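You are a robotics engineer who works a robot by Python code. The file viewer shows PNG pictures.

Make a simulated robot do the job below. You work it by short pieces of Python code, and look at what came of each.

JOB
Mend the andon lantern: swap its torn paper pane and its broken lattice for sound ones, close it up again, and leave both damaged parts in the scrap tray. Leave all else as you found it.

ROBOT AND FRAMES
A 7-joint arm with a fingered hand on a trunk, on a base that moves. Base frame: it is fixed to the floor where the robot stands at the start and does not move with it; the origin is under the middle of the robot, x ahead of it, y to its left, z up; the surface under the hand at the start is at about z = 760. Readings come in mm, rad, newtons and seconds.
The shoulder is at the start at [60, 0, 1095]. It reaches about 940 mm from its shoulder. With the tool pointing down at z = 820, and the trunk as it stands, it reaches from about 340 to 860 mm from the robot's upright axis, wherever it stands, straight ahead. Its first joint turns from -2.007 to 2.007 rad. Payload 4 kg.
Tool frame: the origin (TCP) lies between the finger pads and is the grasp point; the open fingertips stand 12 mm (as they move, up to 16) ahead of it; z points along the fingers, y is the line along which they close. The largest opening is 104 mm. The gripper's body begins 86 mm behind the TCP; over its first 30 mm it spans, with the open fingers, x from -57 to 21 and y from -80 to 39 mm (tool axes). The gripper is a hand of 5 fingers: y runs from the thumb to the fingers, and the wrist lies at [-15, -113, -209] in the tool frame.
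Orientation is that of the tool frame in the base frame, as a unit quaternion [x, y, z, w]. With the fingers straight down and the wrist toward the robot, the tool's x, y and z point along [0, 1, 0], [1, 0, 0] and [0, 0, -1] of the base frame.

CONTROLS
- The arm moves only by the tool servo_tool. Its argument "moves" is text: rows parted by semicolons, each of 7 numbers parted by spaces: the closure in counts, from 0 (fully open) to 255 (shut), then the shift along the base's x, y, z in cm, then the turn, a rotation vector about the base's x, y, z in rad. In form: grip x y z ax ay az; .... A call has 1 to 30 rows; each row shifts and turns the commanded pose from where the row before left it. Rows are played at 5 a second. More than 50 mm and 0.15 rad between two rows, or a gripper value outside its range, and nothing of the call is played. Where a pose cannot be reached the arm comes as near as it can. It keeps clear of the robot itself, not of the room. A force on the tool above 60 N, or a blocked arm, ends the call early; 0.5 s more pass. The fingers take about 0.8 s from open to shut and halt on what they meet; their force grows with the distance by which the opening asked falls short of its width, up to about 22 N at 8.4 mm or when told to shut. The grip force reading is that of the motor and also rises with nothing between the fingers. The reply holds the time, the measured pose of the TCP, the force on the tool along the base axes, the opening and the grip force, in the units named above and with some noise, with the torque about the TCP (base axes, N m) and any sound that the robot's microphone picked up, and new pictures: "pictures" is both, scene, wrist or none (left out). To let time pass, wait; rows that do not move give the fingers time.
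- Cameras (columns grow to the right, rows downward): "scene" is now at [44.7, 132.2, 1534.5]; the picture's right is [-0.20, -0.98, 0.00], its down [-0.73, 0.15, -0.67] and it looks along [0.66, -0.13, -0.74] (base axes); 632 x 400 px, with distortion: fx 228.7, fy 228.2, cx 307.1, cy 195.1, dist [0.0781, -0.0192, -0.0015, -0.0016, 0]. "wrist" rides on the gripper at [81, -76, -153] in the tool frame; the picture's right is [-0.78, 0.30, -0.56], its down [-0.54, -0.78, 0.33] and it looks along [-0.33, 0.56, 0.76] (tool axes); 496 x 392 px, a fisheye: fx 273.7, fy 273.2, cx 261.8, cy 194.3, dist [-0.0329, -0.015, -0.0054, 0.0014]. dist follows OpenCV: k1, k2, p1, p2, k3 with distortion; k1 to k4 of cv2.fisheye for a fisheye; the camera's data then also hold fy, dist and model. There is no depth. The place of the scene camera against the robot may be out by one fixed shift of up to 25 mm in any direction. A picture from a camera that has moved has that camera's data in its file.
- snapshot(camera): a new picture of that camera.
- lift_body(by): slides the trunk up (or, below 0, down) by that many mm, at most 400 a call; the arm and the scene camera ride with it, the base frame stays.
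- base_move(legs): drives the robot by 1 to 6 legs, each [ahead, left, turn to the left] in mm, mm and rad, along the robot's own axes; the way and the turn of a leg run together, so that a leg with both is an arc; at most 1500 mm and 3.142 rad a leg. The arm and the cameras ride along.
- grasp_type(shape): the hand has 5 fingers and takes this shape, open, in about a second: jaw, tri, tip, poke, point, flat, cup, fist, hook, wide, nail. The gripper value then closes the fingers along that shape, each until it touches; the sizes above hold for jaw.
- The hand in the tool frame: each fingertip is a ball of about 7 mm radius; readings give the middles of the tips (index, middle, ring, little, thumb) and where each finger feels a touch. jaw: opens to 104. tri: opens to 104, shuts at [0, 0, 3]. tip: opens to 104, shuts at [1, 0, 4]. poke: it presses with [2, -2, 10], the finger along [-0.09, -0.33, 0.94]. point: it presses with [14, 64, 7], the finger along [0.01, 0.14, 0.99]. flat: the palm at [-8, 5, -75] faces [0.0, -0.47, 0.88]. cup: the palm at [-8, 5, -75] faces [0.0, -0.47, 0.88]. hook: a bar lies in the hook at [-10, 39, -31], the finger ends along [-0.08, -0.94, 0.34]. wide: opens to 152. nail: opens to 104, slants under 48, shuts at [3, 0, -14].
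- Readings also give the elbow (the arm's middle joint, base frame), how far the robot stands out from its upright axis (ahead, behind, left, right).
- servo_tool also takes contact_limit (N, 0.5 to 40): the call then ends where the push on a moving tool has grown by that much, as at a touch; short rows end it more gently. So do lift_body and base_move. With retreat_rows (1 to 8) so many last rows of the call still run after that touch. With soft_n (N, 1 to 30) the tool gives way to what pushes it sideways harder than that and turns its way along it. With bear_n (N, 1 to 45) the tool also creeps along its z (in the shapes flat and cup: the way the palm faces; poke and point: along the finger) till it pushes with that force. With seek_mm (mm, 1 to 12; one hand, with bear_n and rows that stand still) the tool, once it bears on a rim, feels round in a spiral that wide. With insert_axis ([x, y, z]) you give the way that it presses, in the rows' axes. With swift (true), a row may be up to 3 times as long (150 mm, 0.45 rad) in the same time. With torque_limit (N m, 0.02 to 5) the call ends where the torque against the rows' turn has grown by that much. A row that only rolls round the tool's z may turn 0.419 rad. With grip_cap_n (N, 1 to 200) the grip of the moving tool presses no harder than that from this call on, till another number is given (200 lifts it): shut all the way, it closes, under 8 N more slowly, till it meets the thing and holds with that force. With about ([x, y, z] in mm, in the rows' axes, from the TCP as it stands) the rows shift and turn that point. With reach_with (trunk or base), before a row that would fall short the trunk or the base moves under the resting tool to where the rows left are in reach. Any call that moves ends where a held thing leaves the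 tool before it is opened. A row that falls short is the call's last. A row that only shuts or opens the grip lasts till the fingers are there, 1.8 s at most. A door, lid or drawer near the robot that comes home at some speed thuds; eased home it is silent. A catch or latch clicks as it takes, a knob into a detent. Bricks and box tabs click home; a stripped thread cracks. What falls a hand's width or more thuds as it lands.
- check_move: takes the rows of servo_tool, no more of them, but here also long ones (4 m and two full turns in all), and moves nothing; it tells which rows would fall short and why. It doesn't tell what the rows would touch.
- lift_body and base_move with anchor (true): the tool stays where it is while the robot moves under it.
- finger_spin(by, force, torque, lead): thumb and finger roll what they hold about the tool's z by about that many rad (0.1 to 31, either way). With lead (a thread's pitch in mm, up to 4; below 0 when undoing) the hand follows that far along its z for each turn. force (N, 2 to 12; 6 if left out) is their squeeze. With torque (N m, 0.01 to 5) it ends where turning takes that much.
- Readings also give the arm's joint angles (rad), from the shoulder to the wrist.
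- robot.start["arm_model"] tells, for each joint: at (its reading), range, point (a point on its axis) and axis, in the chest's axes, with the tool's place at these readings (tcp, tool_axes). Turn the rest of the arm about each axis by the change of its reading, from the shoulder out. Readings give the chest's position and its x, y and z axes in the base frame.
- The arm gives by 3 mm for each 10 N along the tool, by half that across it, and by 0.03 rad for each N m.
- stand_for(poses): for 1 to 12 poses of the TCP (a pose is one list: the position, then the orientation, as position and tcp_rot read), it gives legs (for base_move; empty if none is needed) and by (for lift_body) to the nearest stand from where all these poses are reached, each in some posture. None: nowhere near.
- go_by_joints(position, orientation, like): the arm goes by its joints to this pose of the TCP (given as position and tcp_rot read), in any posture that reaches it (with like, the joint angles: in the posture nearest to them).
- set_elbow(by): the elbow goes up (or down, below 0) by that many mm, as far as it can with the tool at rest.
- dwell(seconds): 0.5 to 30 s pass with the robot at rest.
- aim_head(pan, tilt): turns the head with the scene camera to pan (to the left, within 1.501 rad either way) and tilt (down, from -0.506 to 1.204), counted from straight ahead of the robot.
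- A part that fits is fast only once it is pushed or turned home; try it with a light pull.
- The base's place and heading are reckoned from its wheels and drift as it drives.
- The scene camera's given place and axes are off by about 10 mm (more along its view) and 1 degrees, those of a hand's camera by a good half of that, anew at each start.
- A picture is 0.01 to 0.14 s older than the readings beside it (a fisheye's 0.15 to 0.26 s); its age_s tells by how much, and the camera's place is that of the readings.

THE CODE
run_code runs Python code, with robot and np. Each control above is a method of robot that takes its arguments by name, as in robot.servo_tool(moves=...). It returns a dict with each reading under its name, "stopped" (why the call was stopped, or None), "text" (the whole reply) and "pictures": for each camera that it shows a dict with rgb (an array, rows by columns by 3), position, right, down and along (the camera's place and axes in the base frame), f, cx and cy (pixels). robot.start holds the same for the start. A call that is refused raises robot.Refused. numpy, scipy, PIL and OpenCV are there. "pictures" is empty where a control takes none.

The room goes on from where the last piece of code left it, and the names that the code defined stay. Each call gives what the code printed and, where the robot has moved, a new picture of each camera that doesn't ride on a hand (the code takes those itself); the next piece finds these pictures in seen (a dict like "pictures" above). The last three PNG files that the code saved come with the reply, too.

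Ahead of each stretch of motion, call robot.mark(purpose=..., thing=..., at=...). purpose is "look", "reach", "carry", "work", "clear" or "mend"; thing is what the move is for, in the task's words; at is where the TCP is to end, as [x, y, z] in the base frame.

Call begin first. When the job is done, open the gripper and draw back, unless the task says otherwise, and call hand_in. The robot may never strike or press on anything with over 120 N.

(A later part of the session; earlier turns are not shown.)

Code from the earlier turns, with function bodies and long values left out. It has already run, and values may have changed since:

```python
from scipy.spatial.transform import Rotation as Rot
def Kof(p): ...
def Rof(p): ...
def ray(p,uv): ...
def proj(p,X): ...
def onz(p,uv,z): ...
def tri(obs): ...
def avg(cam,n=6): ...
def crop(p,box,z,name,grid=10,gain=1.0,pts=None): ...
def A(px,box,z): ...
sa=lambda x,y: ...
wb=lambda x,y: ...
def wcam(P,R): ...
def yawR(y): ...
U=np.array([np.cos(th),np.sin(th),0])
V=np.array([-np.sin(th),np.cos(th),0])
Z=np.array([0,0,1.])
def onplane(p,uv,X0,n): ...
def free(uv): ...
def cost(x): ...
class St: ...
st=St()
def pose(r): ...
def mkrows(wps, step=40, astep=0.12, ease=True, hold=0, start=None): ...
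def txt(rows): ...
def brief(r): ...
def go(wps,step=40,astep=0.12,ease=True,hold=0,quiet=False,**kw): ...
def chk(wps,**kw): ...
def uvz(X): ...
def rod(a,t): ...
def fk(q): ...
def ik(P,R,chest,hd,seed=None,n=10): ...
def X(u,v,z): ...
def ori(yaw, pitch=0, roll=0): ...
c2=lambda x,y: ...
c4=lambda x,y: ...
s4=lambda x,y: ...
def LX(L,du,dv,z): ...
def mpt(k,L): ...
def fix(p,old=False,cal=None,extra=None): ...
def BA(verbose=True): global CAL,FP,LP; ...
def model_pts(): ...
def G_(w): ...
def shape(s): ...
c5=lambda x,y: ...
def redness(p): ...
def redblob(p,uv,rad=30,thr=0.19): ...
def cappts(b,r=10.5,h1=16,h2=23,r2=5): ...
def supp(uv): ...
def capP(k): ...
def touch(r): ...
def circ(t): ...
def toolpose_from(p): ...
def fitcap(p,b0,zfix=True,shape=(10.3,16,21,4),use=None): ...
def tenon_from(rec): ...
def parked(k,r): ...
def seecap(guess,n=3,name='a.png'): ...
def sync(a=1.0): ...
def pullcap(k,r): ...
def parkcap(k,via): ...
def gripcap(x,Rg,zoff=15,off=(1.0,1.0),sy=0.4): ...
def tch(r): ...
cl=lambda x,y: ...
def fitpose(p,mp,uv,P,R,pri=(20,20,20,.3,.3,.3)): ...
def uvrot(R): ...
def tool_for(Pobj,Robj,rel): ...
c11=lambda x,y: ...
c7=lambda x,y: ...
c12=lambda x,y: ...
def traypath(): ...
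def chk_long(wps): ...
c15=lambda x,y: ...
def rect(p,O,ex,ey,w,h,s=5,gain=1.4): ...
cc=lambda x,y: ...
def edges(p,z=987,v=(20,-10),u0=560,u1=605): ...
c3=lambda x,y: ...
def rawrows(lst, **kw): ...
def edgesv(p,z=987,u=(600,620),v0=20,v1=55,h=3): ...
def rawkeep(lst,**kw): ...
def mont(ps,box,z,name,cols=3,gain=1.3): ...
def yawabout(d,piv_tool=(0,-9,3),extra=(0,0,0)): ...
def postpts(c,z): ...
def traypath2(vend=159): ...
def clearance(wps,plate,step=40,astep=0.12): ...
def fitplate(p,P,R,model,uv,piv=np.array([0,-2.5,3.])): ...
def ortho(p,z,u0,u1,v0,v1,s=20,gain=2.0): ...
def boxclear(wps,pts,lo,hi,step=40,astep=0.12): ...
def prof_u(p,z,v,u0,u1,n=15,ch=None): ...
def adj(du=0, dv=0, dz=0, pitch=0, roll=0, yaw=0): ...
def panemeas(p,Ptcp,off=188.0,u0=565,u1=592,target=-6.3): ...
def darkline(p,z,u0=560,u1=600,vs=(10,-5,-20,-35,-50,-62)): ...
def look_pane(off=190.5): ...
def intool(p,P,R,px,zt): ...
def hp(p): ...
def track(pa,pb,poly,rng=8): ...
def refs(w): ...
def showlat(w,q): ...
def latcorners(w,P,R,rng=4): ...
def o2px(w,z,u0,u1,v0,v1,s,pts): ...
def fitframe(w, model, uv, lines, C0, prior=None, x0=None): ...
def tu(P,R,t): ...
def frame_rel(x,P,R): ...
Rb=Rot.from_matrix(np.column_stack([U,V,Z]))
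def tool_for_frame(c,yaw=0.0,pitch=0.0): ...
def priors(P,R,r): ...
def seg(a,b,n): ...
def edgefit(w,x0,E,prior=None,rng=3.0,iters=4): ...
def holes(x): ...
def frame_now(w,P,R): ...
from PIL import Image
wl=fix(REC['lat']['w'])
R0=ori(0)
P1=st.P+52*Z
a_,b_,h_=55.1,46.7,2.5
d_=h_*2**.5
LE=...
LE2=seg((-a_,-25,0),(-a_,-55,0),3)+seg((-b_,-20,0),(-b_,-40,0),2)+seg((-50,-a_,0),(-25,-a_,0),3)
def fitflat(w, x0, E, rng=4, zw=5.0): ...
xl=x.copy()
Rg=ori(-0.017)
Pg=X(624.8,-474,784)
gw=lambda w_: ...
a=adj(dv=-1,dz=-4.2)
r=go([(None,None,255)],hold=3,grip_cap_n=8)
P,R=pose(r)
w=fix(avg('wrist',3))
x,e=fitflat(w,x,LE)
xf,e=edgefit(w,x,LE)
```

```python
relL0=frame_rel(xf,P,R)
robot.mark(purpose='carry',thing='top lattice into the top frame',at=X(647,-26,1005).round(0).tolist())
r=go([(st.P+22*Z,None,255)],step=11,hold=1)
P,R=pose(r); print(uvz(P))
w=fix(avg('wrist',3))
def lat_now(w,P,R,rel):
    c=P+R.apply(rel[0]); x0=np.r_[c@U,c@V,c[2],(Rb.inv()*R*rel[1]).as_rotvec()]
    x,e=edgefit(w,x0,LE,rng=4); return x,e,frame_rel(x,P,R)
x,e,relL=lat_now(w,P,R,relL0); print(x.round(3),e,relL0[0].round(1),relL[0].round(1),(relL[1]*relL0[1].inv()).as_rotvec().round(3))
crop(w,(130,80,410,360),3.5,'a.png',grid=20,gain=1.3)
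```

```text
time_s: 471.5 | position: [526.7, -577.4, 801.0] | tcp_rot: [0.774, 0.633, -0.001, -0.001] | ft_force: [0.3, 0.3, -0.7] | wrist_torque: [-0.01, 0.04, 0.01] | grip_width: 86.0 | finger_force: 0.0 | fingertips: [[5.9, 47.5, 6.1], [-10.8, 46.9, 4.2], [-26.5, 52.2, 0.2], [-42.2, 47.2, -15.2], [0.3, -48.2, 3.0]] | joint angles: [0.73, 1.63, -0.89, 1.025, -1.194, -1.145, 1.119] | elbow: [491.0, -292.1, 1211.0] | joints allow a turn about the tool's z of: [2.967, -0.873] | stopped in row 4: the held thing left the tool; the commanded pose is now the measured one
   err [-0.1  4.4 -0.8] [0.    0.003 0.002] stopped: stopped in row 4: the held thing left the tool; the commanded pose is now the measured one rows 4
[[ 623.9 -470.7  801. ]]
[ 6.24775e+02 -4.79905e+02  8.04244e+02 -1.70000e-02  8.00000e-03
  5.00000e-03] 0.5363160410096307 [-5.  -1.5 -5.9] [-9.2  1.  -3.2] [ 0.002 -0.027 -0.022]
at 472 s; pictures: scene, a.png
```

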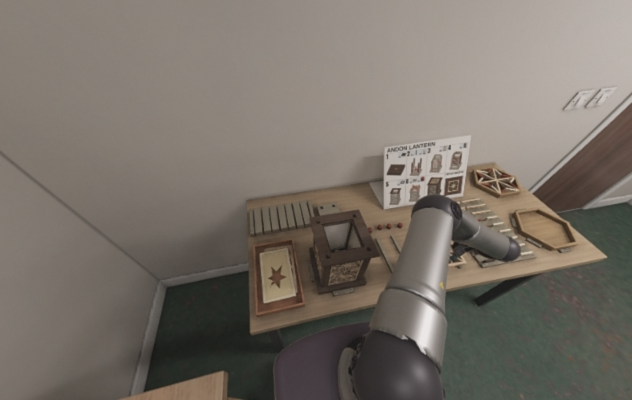

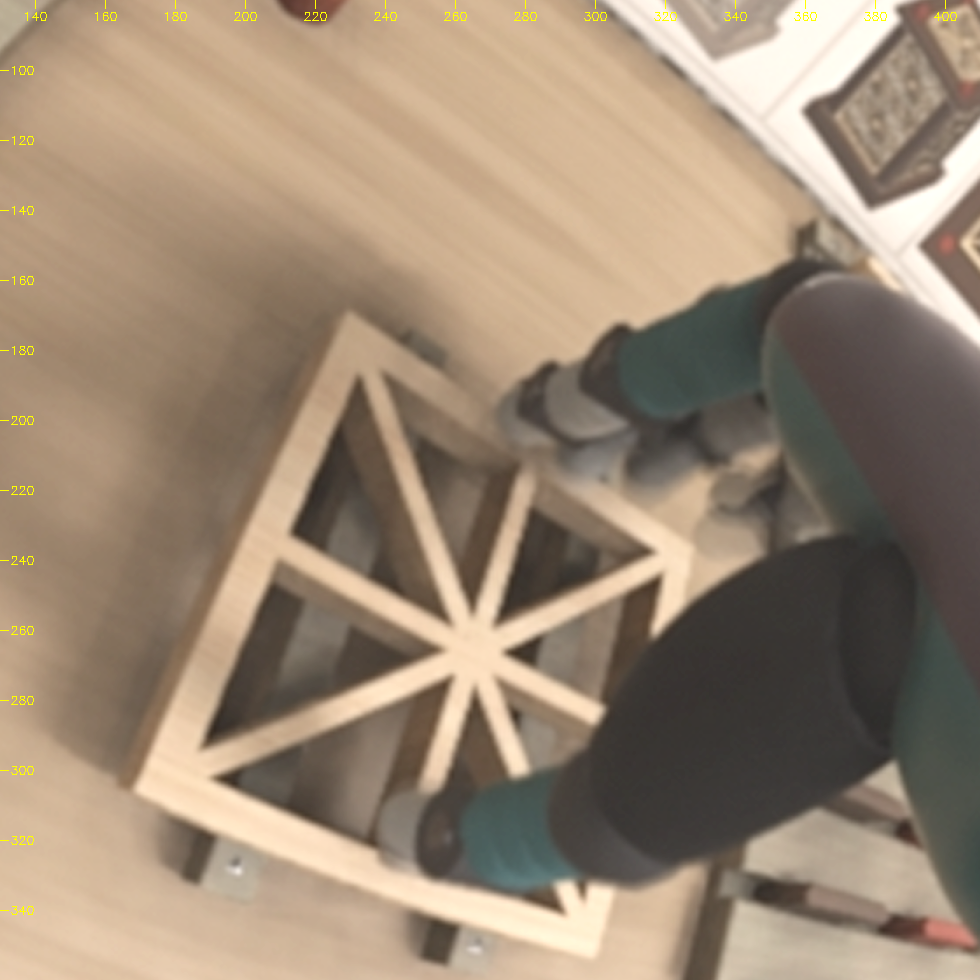

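```python
Image.fromarray(ortho(w,787,540,710,-560,-390,s=5,gain=1.2)).save('a.png')
best=None
for du in (-8,-4,0):
    for yw in (-0.04,0,0.04):
        x,e=fitflat(w,[624+du,-477,787,0,0,yw],LE)
        if best is None or e<best[1]: best=(x,e)
x,e=best; print(x.round(3),e)
xf,e=edgefit(w,x,LE); print('free',xf.round(3),e)
Rg=ori(np.pi/8+x[5]); Pg=X(x[0],x[1],783)
chk([(Pg+Z*35,Rg,None),(Pg,Rg,None),(Pg+Z*60,Rg,None),(X(640,-240,1040),Rg,None),(X(646,-31,1040),Rg,None),(X(646,-31,1005),Rg,None)])
```

```text
[ 6.18308e+02 -4.77152e+02  7.87012e+02  0.00000e+00 -0.00000e+00
 -3.00000e-03] 0.21680729246676272
free [ 6.17887e+02 -4.76591e+02  7.88134e+02  1.50000e-02  1.20000e-02
 -5.00000e-03] 0.1879336894512139
22 every row is in reach
fingertips at the last pose, as now bent (base frame): [[678.0, -134.0, 1001.0], [636.0, -160.0, 1002.0], [645.0, -174.0, 1006.0], [642.0, -190.0, 1018.0], [612.0, -154.0, 1003.0]]
at 474 s; pictures: scene, a.png
```

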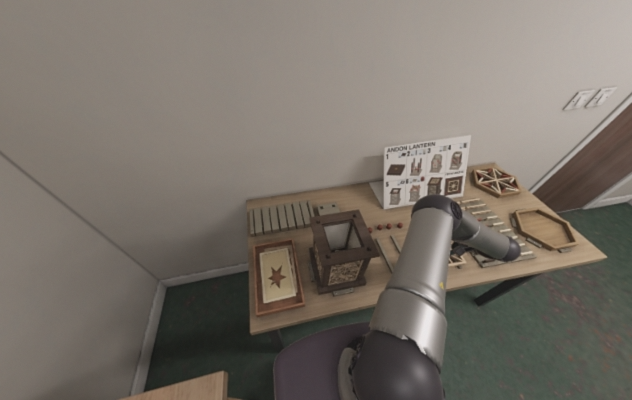

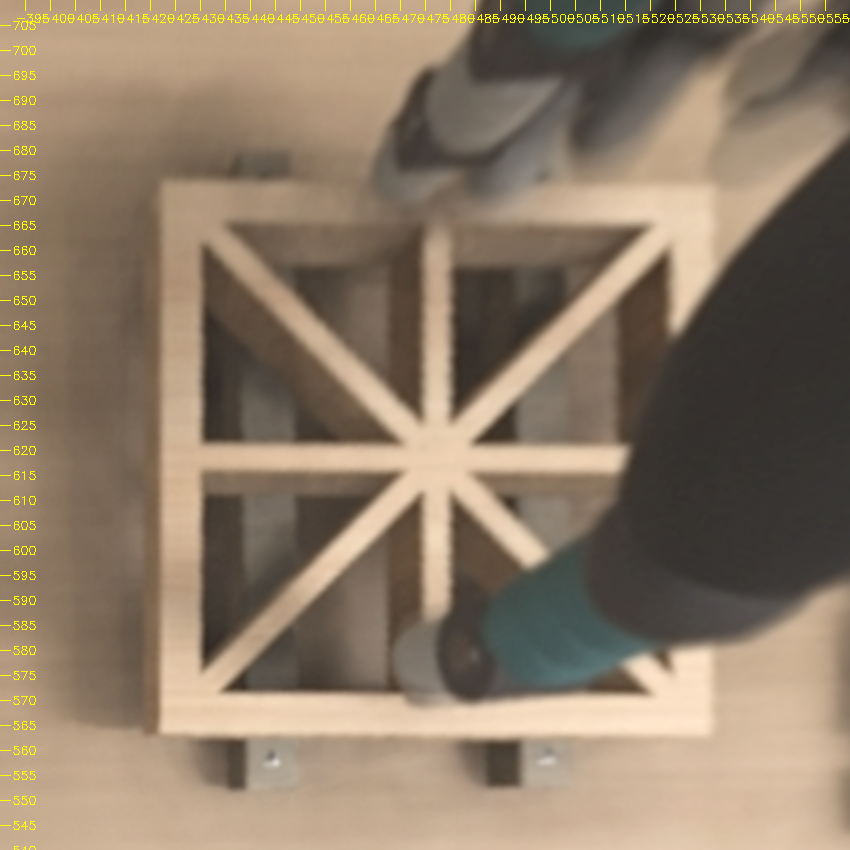

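```python
w=fix(avg('wrist',4))
crop(w,(130,80,410,360),3.5,'a.png',grid=20,gain=1.3)
x1,e=fitflat(w,x,LE); print(x1.round(3),e)
print(robot.snapshot(camera='wrist')['text'])
```

```text
[ 6.18284e+02 -4.77159e+02  7.87023e+02  0.00000e+00 -1.00000e-03
 -4.00000e-03] 0.20919862510888954
taken
at 479 s; pictures: a.png
```

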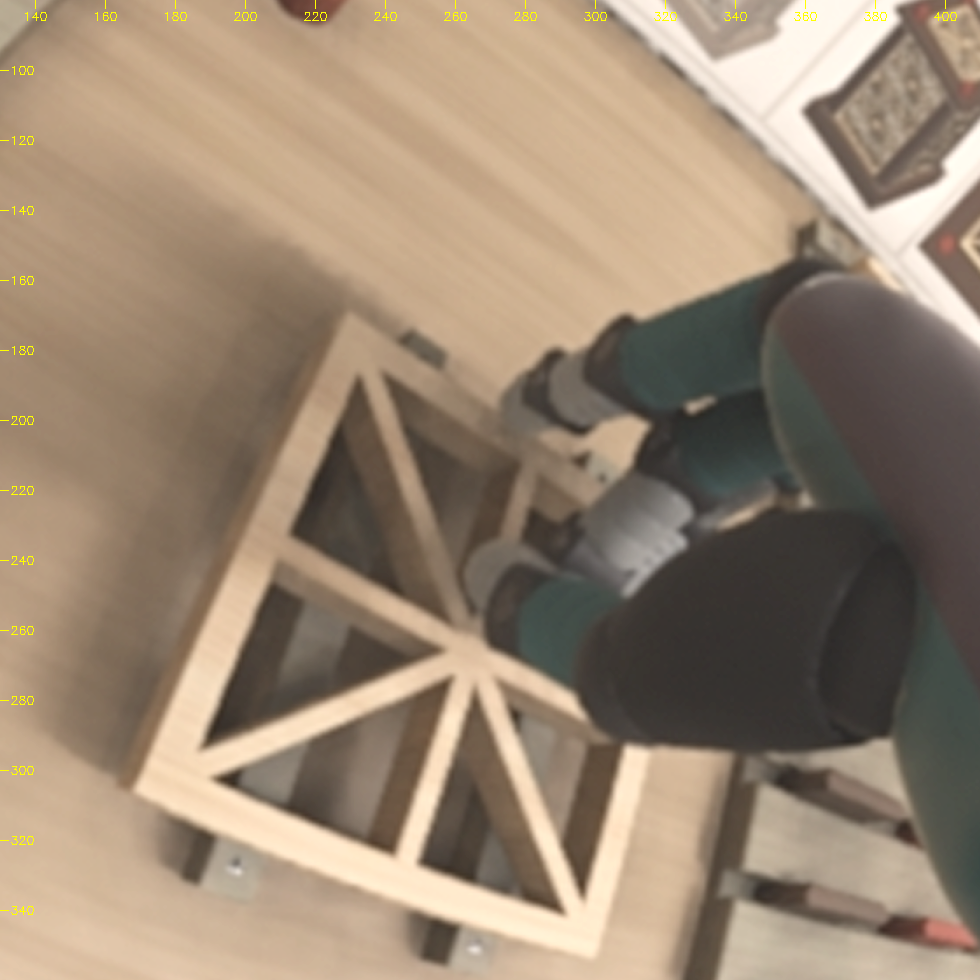

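```python
xl=x1.copy(); Rg=ori(np.pi/8+xl[5]); Pg=X(xl[0],xl[1],784)
robot.mark(purpose='mend',thing='top lattice: grip anew across its hub',at=Pg.round(0).tolist())
st.g=gw(86)
r=go([(st.P+10*Z,None,gw(90)),(Pg+Z*36,Rg,gw(100))],step=20,astep=0.14,quiet=True)
shape('tip')
w=fix(avg('wrist',3)); P,R=pose(st.last)
x,e=fitflat(w,xl,LE); print(x.round(3),e, uvz(P), (Rb.inv()*R*ori(0).inv()*Rb).as_rotvec().round(3))
crop(w,(130,80,410,360),3.5,'a.png',grid=20,gain=1.3)
```

```text
err [-0.1 -1.3  1.7] [-0.006 -0.001  0.001] stopped: None rows 5
time_s: 481.3 | position: [519.8, -583.9, 821.6] | tcp_rot: [0.631, 0.776, -0.001, 0.003] | ft_force: [-0.6, -0.3, 0.1] | wrist_torque: [0.02, -0.01, 0.04] | grip_width: 96.9 | finger_force: 0.0 | fingertips: [[-0.5, 55.8, 2.7], [-9.1, -3.2, -44.7], [-25.0, -6.3, -52.8], [-36.0, -9.2, -55.0], [0.9, -59.1, 1.8]] | joint angles: [0.846, 1.674, -0.956, 0.759, -1.354, -1.379, 0.995] | elbow: [454.8, -312.9, 1193.8]
[ 6.16588e+02 -4.76547e+02  7.87019e+02  0.00000e+00 -0.00000e+00
 -3.00000e-03] 0.19553170935281236 [[ 618.3 -478.3  821.6]] [-0.005 -0.003  0.39 ]
at 482 s; pictures: scene, a.png
```

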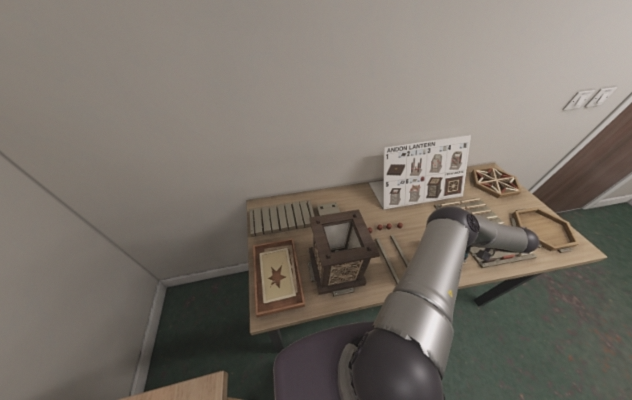

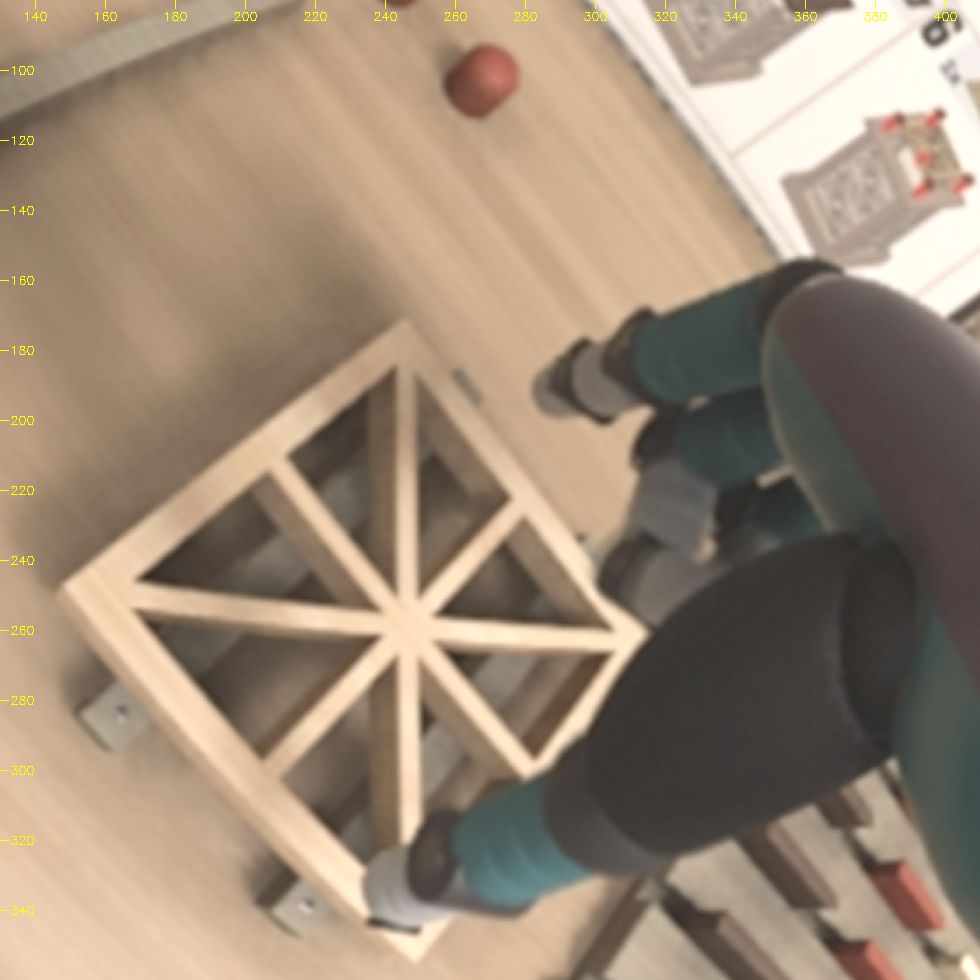

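```python
Pg=X(617.4,-476.2,784.3)-Rg.apply([0.2,-0.5,0])
sync(0.5)
r=go([(Pg+Z*19,Rg,G_(58))],step=8,ease=False,hold=1,quiet=True)
r=go([(Pg,Rg,G_(58))],step=6,contact_limit=3)
w=fix(avg('wrist',3)); P,R=pose(st.last)
x,e=fitflat(w,[617.5,-476.5,786.5,0,0,-0.003],LE); print(x.round(3),e, uvz(P), R.inv().apply(X(*x[:3])-P).round(1))
crop(w,(130,80,410,360),3.5,'a.png',grid=20,gain=1.3)
```

```text
err [ 0.1 -1.5 -0.3] [-0.004 -0.005  0.001] stopped: None rows 4
time_s: 486.6 | position: [517.7, -580.5, 783.8] | tcp_rot: [0.63, 0.777, 0.0, 0.001] | ft_force: [-0.4, 0.1, -0.2] | wrist_torque: [0.01, -0.01, -0.01] | grip_width: 58.4 | finger_force: 0.0 | fingertips: [[0.0, 35.6, 4.3], [-9.1, -2.9, -47.2], [-24.5, -7.2, -55.3], [-36.6, -8.4, -61.8], [0.0, -36.6, 3.3]] | joint angles: [0.881, 1.751, -0.946, 0.667, -1.346, -1.333, 1.009] | elbow: [444.0, -315.8, 1166.8] | joints allow a turn about the tool's z of: [3.316, -0.349]
   err [-2.1  1.2 -0.5] [-0.001 -0.002  0.004] stopped: None rows 5
[ 6.17127e+02 -4.76007e+02  7.86481e+02 -0.00000e+00  1.00000e-03
 -3.00000e-03] 0.237596243392974 [[ 615.6 -475.4  783.8]] [-1.2  1.1 -2.7]
at 487 s; pictures: scene, a.png
```

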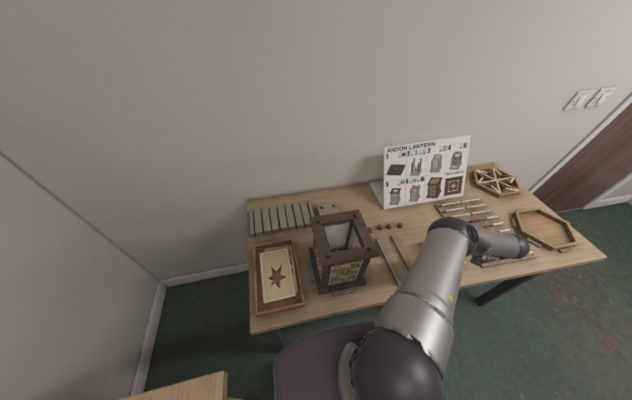

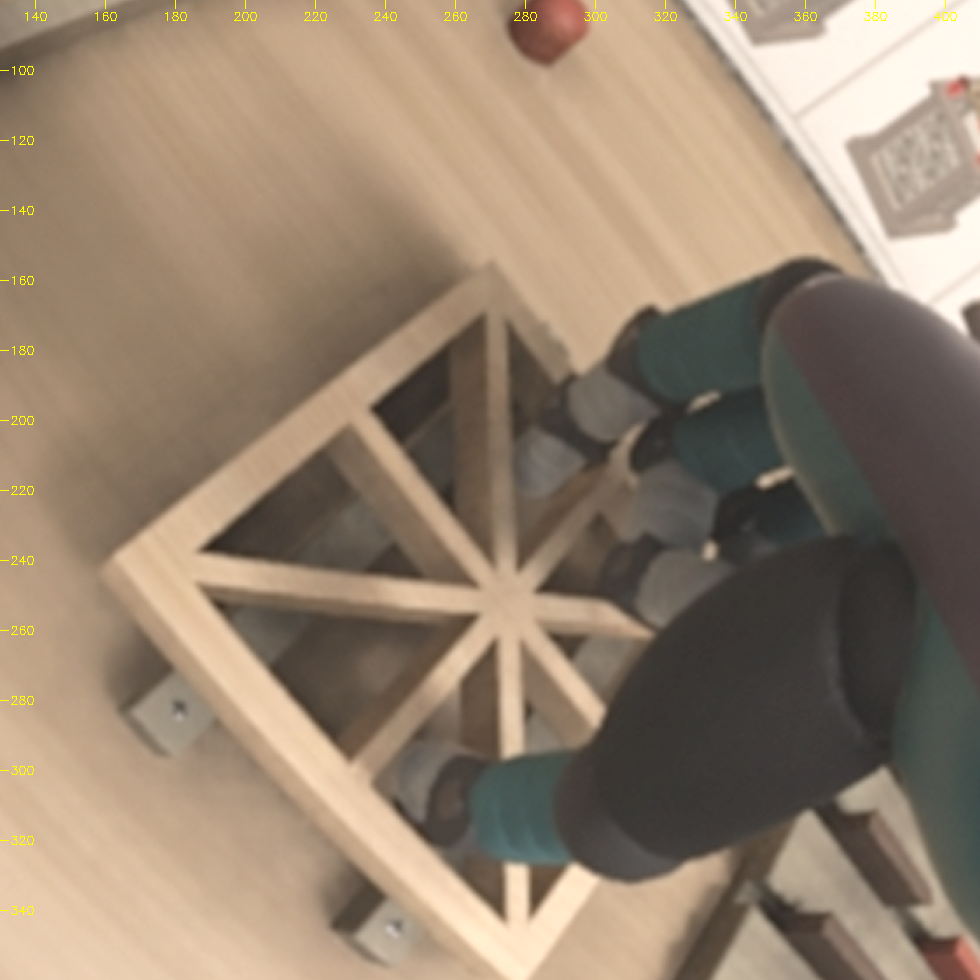

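```python
r=go([(None,None,255)],hold=3,grip_cap_n=6)
P,R=pose(r); w=fix(avg('wrist',2))
x,e=edgefit(w,x,LE); relL0=frame_rel(x,P,R); print(x.round(3),e)
if len(tch(r))>=2:
    robot.mark(purpose='carry',thing='top lattice into the top frame',at=X(646,-31,1007).round(0).tolist())
    r=go([(st.P+20*Z,None,255)],step=10,hold=1)
    P,R=pose(r); print(uvz(P))
    w=fix(avg('wrist',3))
    x,e,relL=lat_now(w,P,R,relL0); print(x.round(3),e,relL0[0].round(1),relL[0].round(1),(relL[1]*relL0[1].inv()).as_rotvec().round(3))
crop(w,(130,80,410,360),3.5,'a.png',grid=20,gain=1.3)
```

```text
time_s: 488.8 | position: [518.9, -582.9, 785.8] | tcp_rot: [0.63, 0.777, 0.0, 0.002] | ft_force: [1.0, 0.8, 3.1] | mean force: [0.2, 0.3, 0.57] | wrist_torque: [0.05, -0.01, -0.07] | grip_width: 3.4 | finger_force: 0.0 | fingertips: [[-0.5, 17.9, 6.3], [-9.1, -2.9, -47.2], [-24.5, -7.2, -55.3], [-36.6, -8.4, -61.8], [0.3, -22.7, 5.4]] | touch: [[-0.3, 15.6, 3.9], -, -, -, [-1.0, -21.6, 4.4]] | joint angles: [0.881, 1.749, -0.944, 0.665, -1.346, -1.335, 1.011] | elbow: [444.0, -315.8, 1166.8] | joints allow a turn about the tool's z of: [3.316, -0.349]
   err [-0.9 -1.2  1.5] [-0.003 -0.003  0.004] stopped: None rows 4
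[ 6.15656e+02 -4.77992e+02  7.88366e+02  3.00000e-03  9.00000e-03
 -3.00000e-03] 0.18637117051112878
time_s: 490.2 | position: [519.6, -580.8, 805.3] | tcp_rot: [0.631, 0.775, 0.0, -0.001] | ft_force: [0.4, 0.1, 0.6] | wrist_torque: [0.02, -0.04, 0.01] | grip_width: 0.1 | finger_force: 6.0 | fingertips: [[0.1, 12.0, 5.7], [-8.7, -4.4, -52.2], [-25.0, -6.9, -59.3], [-36.2, -7.9, -67.3], [-1.8, -24.8, 6.1]] | touch: [[1.2, 10.2, 3.5], -, -, -, [-1.8, -22.6, 4.6]] | joint angles: [0.853, 1.703, -0.949, 0.735, -1.353, -1.361, 0.998] | elbow: [453.9, -314.5, 1186.0] | joints allow a turn about the tool's z of: [3.316, -0.349]
   err [-0.2  0.9  1. ] [0.001 0.002 0.   ] stopped: None rows 4
[[ 617.6 -475.3  805.3]]
[ 6.18732e+02 -4.77351e+02  8.03341e+02  3.50000e-02 -7.00000e-02
  6.80000e-02] 0.25731281252712124 [ 0.2 -1.7 -2.6] [-2.3  0.3  2. ] [-0.089 -0.005 -0.075]
at 490 s; pictures: scene, a.png
```

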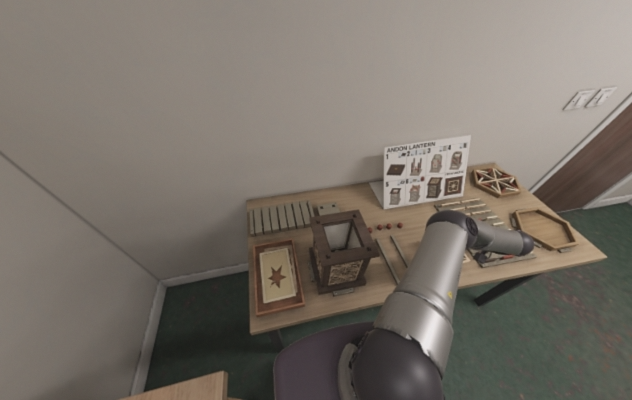

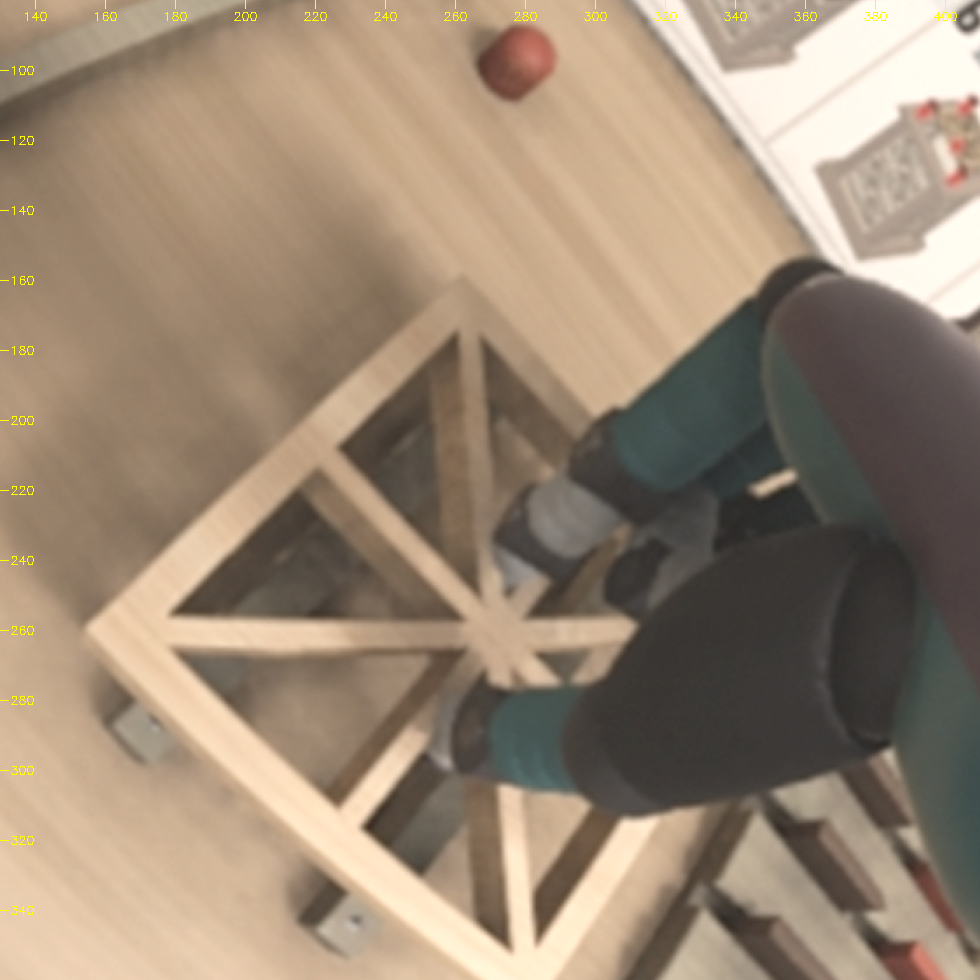

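```python
robot.mark(purpose='mend',thing='top lattice: set down for a safer grip',at=(st.P-16*Z).round(0).tolist())
r=go([adj(dz=-16.5,yaw=-0.06)],step=6,contact_limit=2.5)
print(uvz(pose(r)[0]))
r=go([(None,None,G_(56))],hold=1,quiet=True)
w=fix(avg('wrist',3))
best=None
for du in (-3,0,3):
    for yw in (-0.04,0,0.04):
        x,e=fitflat(w,[618+du,-477,786.5,0,0,yw],LE)
        if best is None or e<best[1]: best=(x,e)
x,e=best; print(x.round(3),e)
crop(w,(130,80,410,360),3.5,'a.png',grid=20,gain=1.3)
```

```text
time_s: 491.5 | position: [519.2, -580.9, 790.0] | tcp_rot: [0.654, 0.756, 0.001, -0.001] | ft_force: [0.7, -0.6, 1.8] | wrist_torque: [0.06, 0.05, 0.01] | grip_width: 0.1 | finger_force: 5.5 | fingertips: [[0.1, 12.0, 5.7], [-8.8, -2.7, -58.9], [-25.2, -4.4, -65.0], [-36.5, -6.2, -71.4], [-3.1, -25.0, 6.4]] | touch: [[0.7, 9.5, 2.8], -, -, -, [-2.6, -22.3, 3.7]] | joint angles: [0.857, 1.726, -0.934, 0.733, -1.328, -1.314, 1.023] | elbow: [455.4, -316.5, 1176.5] | joints allow a turn about the tool's z of: [3.316, -0.349]
   err [-0.6  0.8  2.2] [0.003 0.    0.   ] stopped: None rows 4
[[ 617.2 -475.5  790. ]]
   err [-0.6  0.4  0.9] [ 0.002 -0.004  0.   ] stopped: None rows 2
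[ 6.14161e+02 -4.75096e+02  7.86503e+02  0.00000e+00 -0.00000e+00
 -4.90000e-02] 0.2062635777411119
at 493 s; pictures: scene, a.png
```

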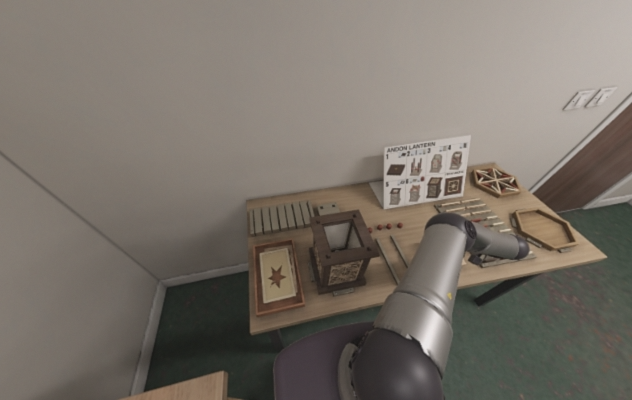

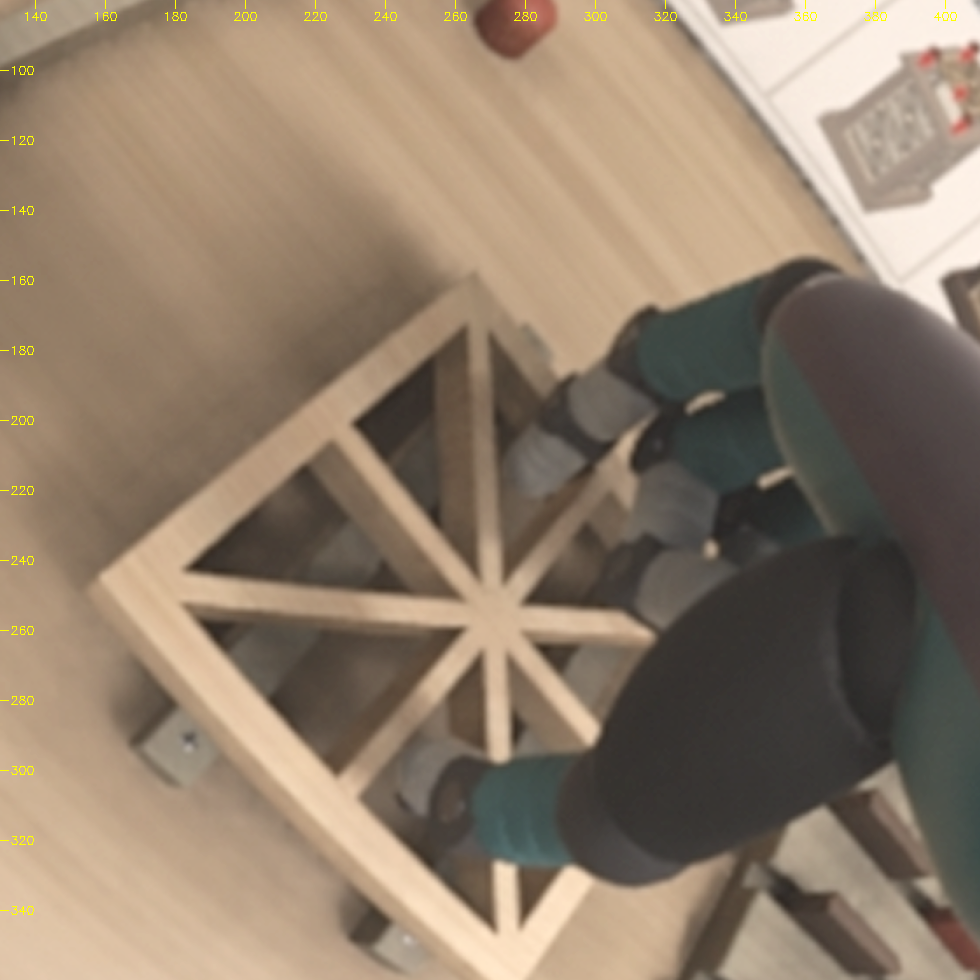

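```python
xl=x.copy()
def latpt(x,p): q=Rot.from_rotvec(x[3:]).apply(p)+x[:3]; return X(*q)
Rg=ori(xl[5]); Pg=latpt(xl,[50.9,-13.8,-2.5])
robot.mark(purpose='mend',thing='top lattice: pinch its far rim',at=Pg.round(0).tolist())
r=go([(st.P+16*Z,None,None),(Pg+Z*30,Rg,G_(70))],step=20,astep=0.14,quiet=True)
shape('tri')
sync(0.5)
r=go([(Pg+Z*19,Rg,G_(19))],step=3,ease=False,hold=1)
w=fix(avg('wrist',3)); P,R=pose(st.last)
x,e=fitflat(w,xl,LE); print(x.round(3),e, uvz(P), 'grip point in tool',R.inv().apply(latpt(x,[50.9,-13.8,-2.5])-P).round(1))
crop(w,(90,110,370,390),3.5,'a.png',grid=20,gain=1.3)
```

```text
err [ 0.5 -1.7 -1.4] [ 0.002 -0.003  0.001] stopped: None rows 5
time_s: 495.4 | position: [562.8, -606.9, 812.6] | tcp_rot: [0.784, 0.621, 0.001, -0.001] | ft_force: [-0.3, -0.5, -0.6] | wrist_torque: [0.01, 0.0, -0.02] | grip_width: 96.3 | finger_force: 0.0 | fingertips: [[8.0, 54.0, 4.3], [-8.8, 55.4, 5.0], [-24.6, -7.0, -57.0], [-36.2, -8.3, -62.0], [0.0, -59.1, 2.0]] | joint angles: [0.749, 1.648, -0.901, 0.853, -1.243, -1.086, 1.293] | elbow: [482.8, -294.5, 1201.3]
time_s: 497.0 | position: [561.9, -604.1, 802.3] | tcp_rot: [0.784, 0.621, 0.001, -0.001] | ft_force: [0.4, 0.3, -0.2] | wrist_torque: [-0.02, 0.0, -0.02] | grip_width: 26.3 | finger_force: 0.7 | fingertips: [[8.6, 20.7, 3.9], [-8.6, 18.4, 2.5], [-24.6, -7.0, -57.0], [-36.2, -8.3, -62.0], [-0.1, -19.2, 2.8]] | joint angles: [0.754, 1.667, -0.894, 0.84, -1.237, -1.075, 1.286] | elbow: [481.9, -296.4, 1198.5] | joints allow a turn about the tool's z of: [1.047, -0.524]
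   err [-0.7  1.1 -0.7] [ 0.003 -0.     0.003] stopped: None rows 5
[ 6.14888e+02 -4.75202e+02  7.86511e+02  0.00000e+00 -0.00000e+00
 -5.30000e-02] 0.1870344141053943 [[ 663.4 -490.4  802.3]] grip point in tool [-1.2  1.6 18.3]
at 497 s; pictures: scene, a.png
```

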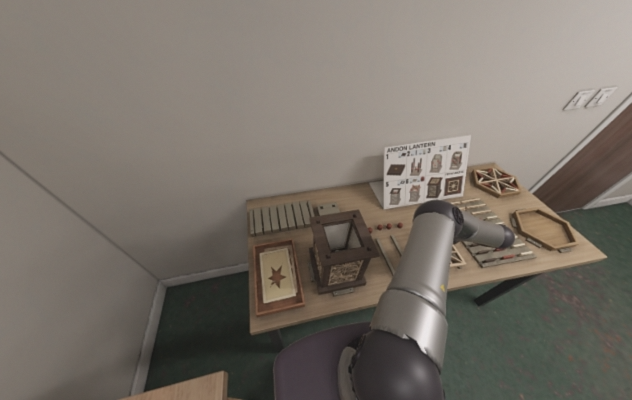

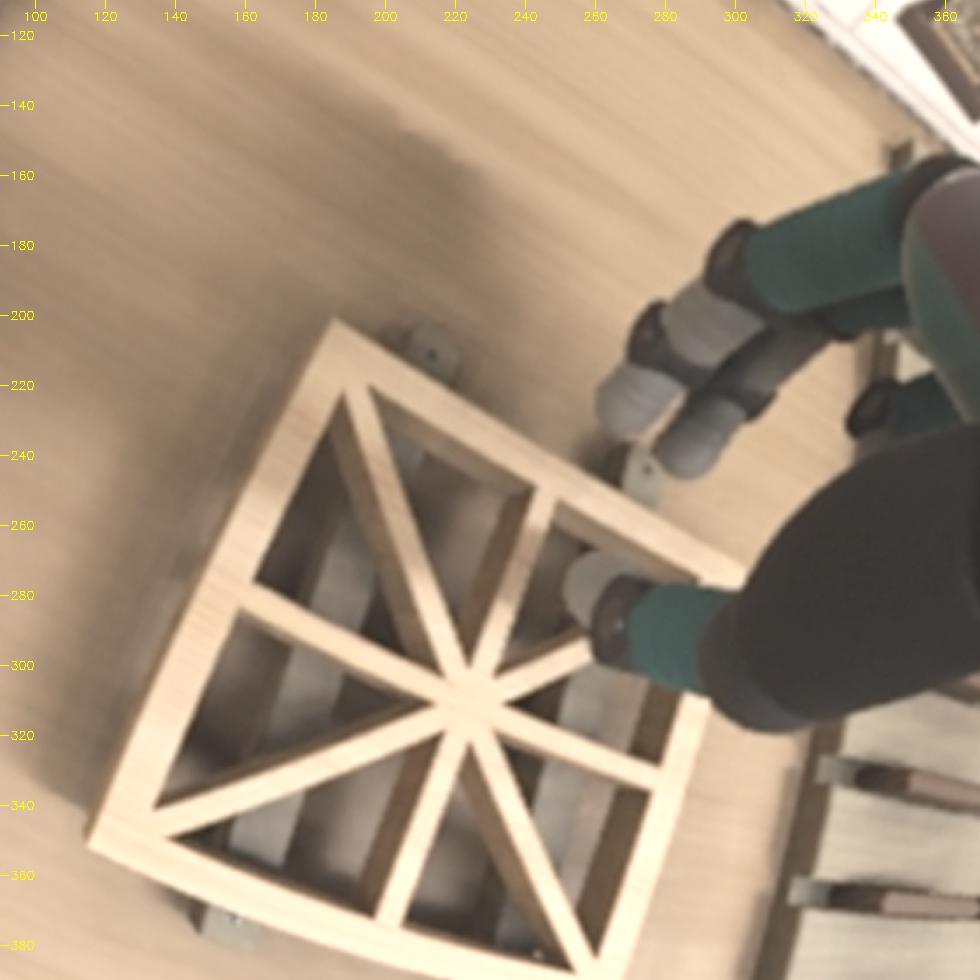

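```python
xl=x.copy()
r=go([adj(du=1.2,dv=-0.8,dz=-18.3)],step=6,contact_limit=3)
P,R=pose(r); print(uvz(P))
if not r['stopped']:
    r=go([(None,None,255)],hold=3,grip_cap_n=16)
    P,R=pose(r); w=fix(avg('wrist',2))
    x,e=edgefit(w,xl,LE); relL0=frame_rel(x,P,R); print(x.round(3),e)
    if len(tch(r))>=3:
        robot.mark(purpose='carry',thing='top lattice into the top frame',at=X(697,-45,1007).round(0).tolist())
        r=go([(st.P+20*Z,None,255)],step=10,hold=1)
        P,R=pose(r); print(uvz(P))
        w=fix(avg('wrist',3))
        x,e,relL=lat_now(w,P,R,relL0); print(x.round(3),e,relL0[0].round(1),relL[0].round(1),(relL[1]*relL0[1].inv()).as_rotvec().round(3))
else: w=fix(avg('wrist',2))
crop(w,(90,110,370,390),3.5,'a.png',grid=20,gain=1.3)
```

```text
time_s: 498.5 | position: [562.1, -604.3, 785.3] | tcp_rot: [0.784, 0.621, 0.001, -0.001] | ft_force: [-0.2, 0.3, -0.6] | wrist_torque: [0.01, 0.03, 0.0] | grip_width: 21.9 | finger_force: 0.1 | fingertips: [[7.7, 16.9, 3.6], [-9.2, 16.3, 2.9], [-25.3, -6.1, -55.4], [-35.7, -7.6, -61.6], [0.4, -18.2, 3.0]] | joint angles: [0.775, 1.707, -0.888, 0.785, -1.234, -1.052, 1.293] | elbow: [475.8, -300.6, 1183.3] | joints allow a turn about the tool's z of: [1.047, -0.349]
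   err [-1.5  1.9  0.6] [ 0.003 -0.     0.003] stopped: None rows 5
[[ 663.7 -490.6  785.3]]
time_s: 500.4 | position: [561.9, -604.3, 785.1] | tcp_rot: [0.784, 0.621, 0.001, -0.001] | ft_force: [0.2, -1.0, 0.4] | mean force: [-0.12, -0.1, 0.1] | wrist_torque: [-0.01, -0.06, 0.03] | grip_width: 6.0 | finger_force: 15.8 | fingertips: [[9.5, 7.9, 3.2], [-8.3, 8.3, 3.2], [-24.8, -8.0, -63.3], [-35.9, -6.9, -67.8], [-0.3, -9.9, 2.2]] | touch: [[9.2, 3.5, 2.6], [-8.4, 2.8, 3.1], -, -, [-0.5, -5.2, 1.7]] | joint angles: [0.777, 1.707, -0.887, 0.785, -1.232, -1.052, 1.292] | elbow: [475.8, -300.6, 1183.3] | joints allow a turn about the tool's z of: [1.047, -0.349]
   err [-1.7  1.9  0.4] [ 0.003 -0.     0.003] stopped: None rows 4
[ 6.12643e+02 -4.73795e+02  7.88444e+02 -2.00000e-03  3.00000e-03
 -6.00000e-02] 0.16909650729125808
time_s: 501.4 | position: [562.7, -605.6, 804.4] | tcp_rot: [0.784, 0.621, 0.001, 0.0] | ft_force: [0.2, 0.4, 0.7] | wrist_torque: [0.0, 0.01, 0.04] | grip_width: 6.0 | finger_force: 16.0 | fingertips: [[9.5, 7.9, 3.2], [-8.3, 8.3, 3.2], [-25.2, -5.7, -64.8], [-36.6, -5.2, -70.2], [-0.3, -9.9, 2.2]] | touch: [[8.6, 2.9, 2.5], [-8.4, 3.9, 3.1], -, -, [0.1, -4.3, 1.5]] | joint angles: [0.757, 1.665, -0.894, 0.836, -1.241, -1.075, 1.292] | elbow: [483.4, -295.6, 1197.8] | joints allow a turn about the tool's z of: [1.047, -0.524]
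   err [-0.9  0.6 -0.3] [ 0.001 -0.002  0.003] stopped: None rows 4
[[ 664.5 -491.8  804.4]]
[ 6.12800e+02 -4.74323e+02  8.06766e+02  5.00000e-03  7.00000e-03
 -6.20000e-02] 0.15062956137550038 [ 14.5 -51.5  -3.3] [ 15.  -52.4  -2.4] [0.005 0.007 0.002]
at 501 s; pictures: scene, a.png
```

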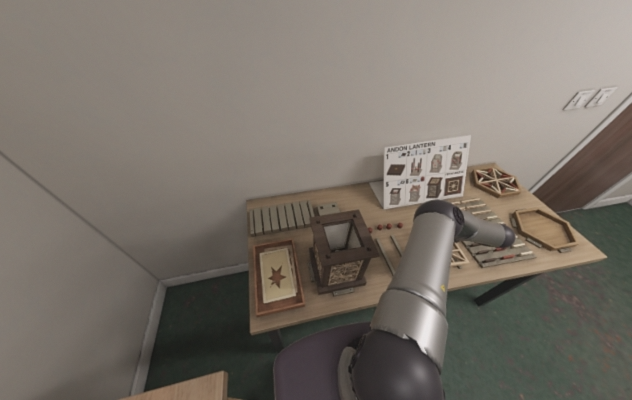

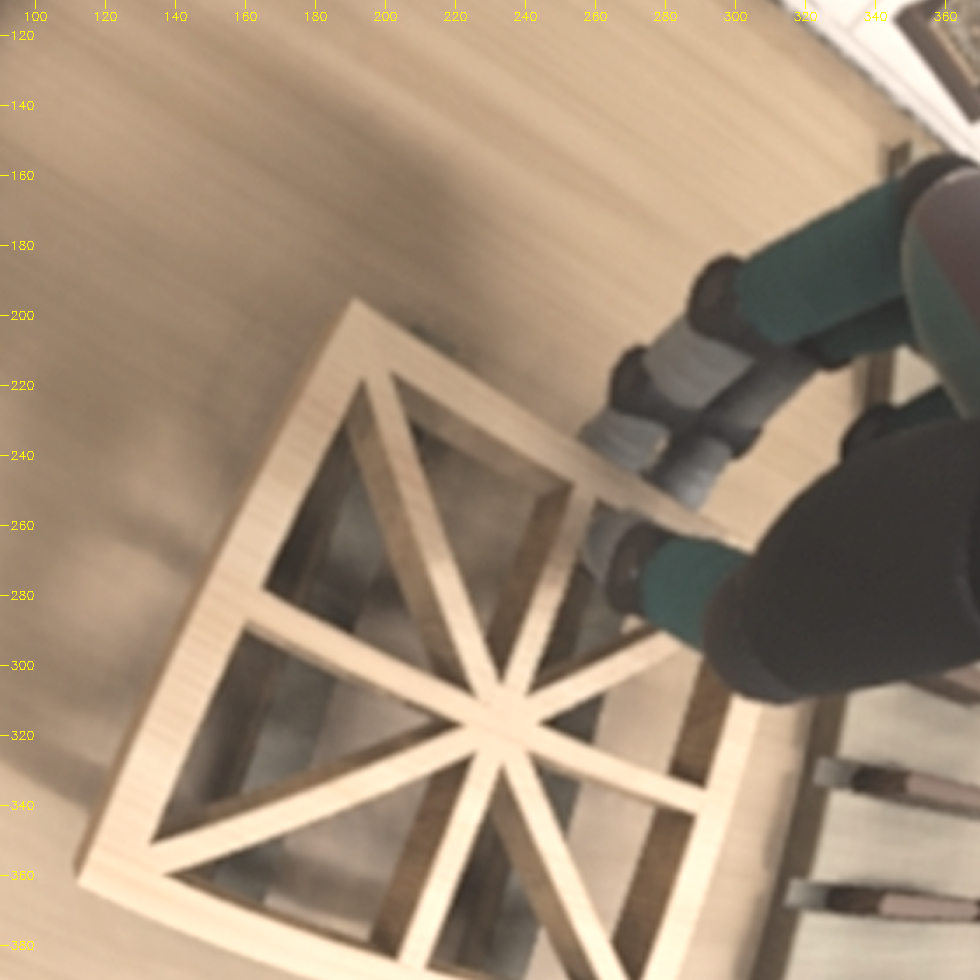

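```python
def tool_for_lat(c,yaw=0.0,pitch=0.0,roll=0.0):
    Ro=Rb*Rot.from_rotvec([roll,-pitch,yaw]); Rt_=Ro*relL[1].inv(); return X(*c)-Rt_.apply(relL[0]),Rt_
Ph,Rh=tool_for_lat([646.3,-30.8,1030],yaw=0.005)
print(uvz(Ph))
wps=[(X(668,-455,890),st.R,255),(X(690,-270,1040),Rh,255),(X(697,-130,1048),Rh,255),(Ph,Rh,255)]
pts=np.array([relL[0]+relL[1].apply([a,b,-12]) for a in (-55,0,55) for b in (-55,0,55)])
print('clear',boxclear(wps,pts,[555,-122,760],[738,61,1011]))
chk(wps)
```

```text
[[ 699.1  -44.8 1028.1]]
clear 7.0
16 every row is in reach
fingertips at the last pose, as now bent (base frame): [[687.0, -165.0, 1025.0], [685.0, -181.0, 1025.0], [668.0, -196.0, 1093.0], [666.0, -208.0, 1098.0], [668.0, -171.0, 1026.0]]
at 501 s; pictures: scene
```

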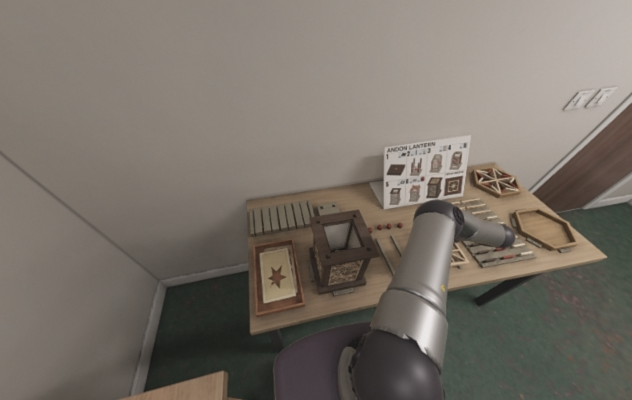

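```python
r=go(wps,step=35,hold=1)
P,R=pose(r); print(uvz(P))
w=fix(avg('wrist',4))
x,e,relL=lat_now(w,P,R,relL); print(x.round(3),e,relL[0].round(1))
Image.fromarray(ortho(w,1000,545,750,-135,70,s=4.5,gain=1.8)).save('a.png')
crop(w,(60,110,340,390),3.5,'b.png',grid=20,gain=1.5)
```

```text
time_s: 506.1 | position: [675.9, -171.3, 1031.5] | tcp_rot: [0.763, 0.647, 0.002, 0.002] | ft_force: [-0.2, -1.5, -1.0] | wrist_torque: [0.03, -0.01, 0.02] | grip_width: 5.8 | finger_force: 16.0 | fingertips: [[9.5, 7.9, 3.2], [-7.6, 6.5, 3.1], [-25.1, -4.0, -65.2], [-36.9, -4.4, -70.5], [1.1, -9.9, 2.1]] | touch: [[8.6, 4.3, 3.5], [-7.1, 3.0, 3.4], -, -, [1.5, -4.3, 2.5]] | joint angles: [-0.614, 0.819, -1.119, 2.192, -1.196, -0.826, 1.304] | elbow: [509.6, 89.4, 1469.6] | joints allow a turn about the tool's z of: [4.014, -5.76]
   err [-3.   1.3  3.4] [0.004 0.002 0.   ] stopped: None rows 19
[[ 695.9  -44.  1031.5]]
[ 6.445250e+02 -2.926500e+01  1.033438e+03  0.000000e+00 -1.000000e-03
 -1.200000e-02] 0.17538441598792676 [ 15.8 -51.   -2.2]
at 506 s; pictures: scene, a.png, b.png
```

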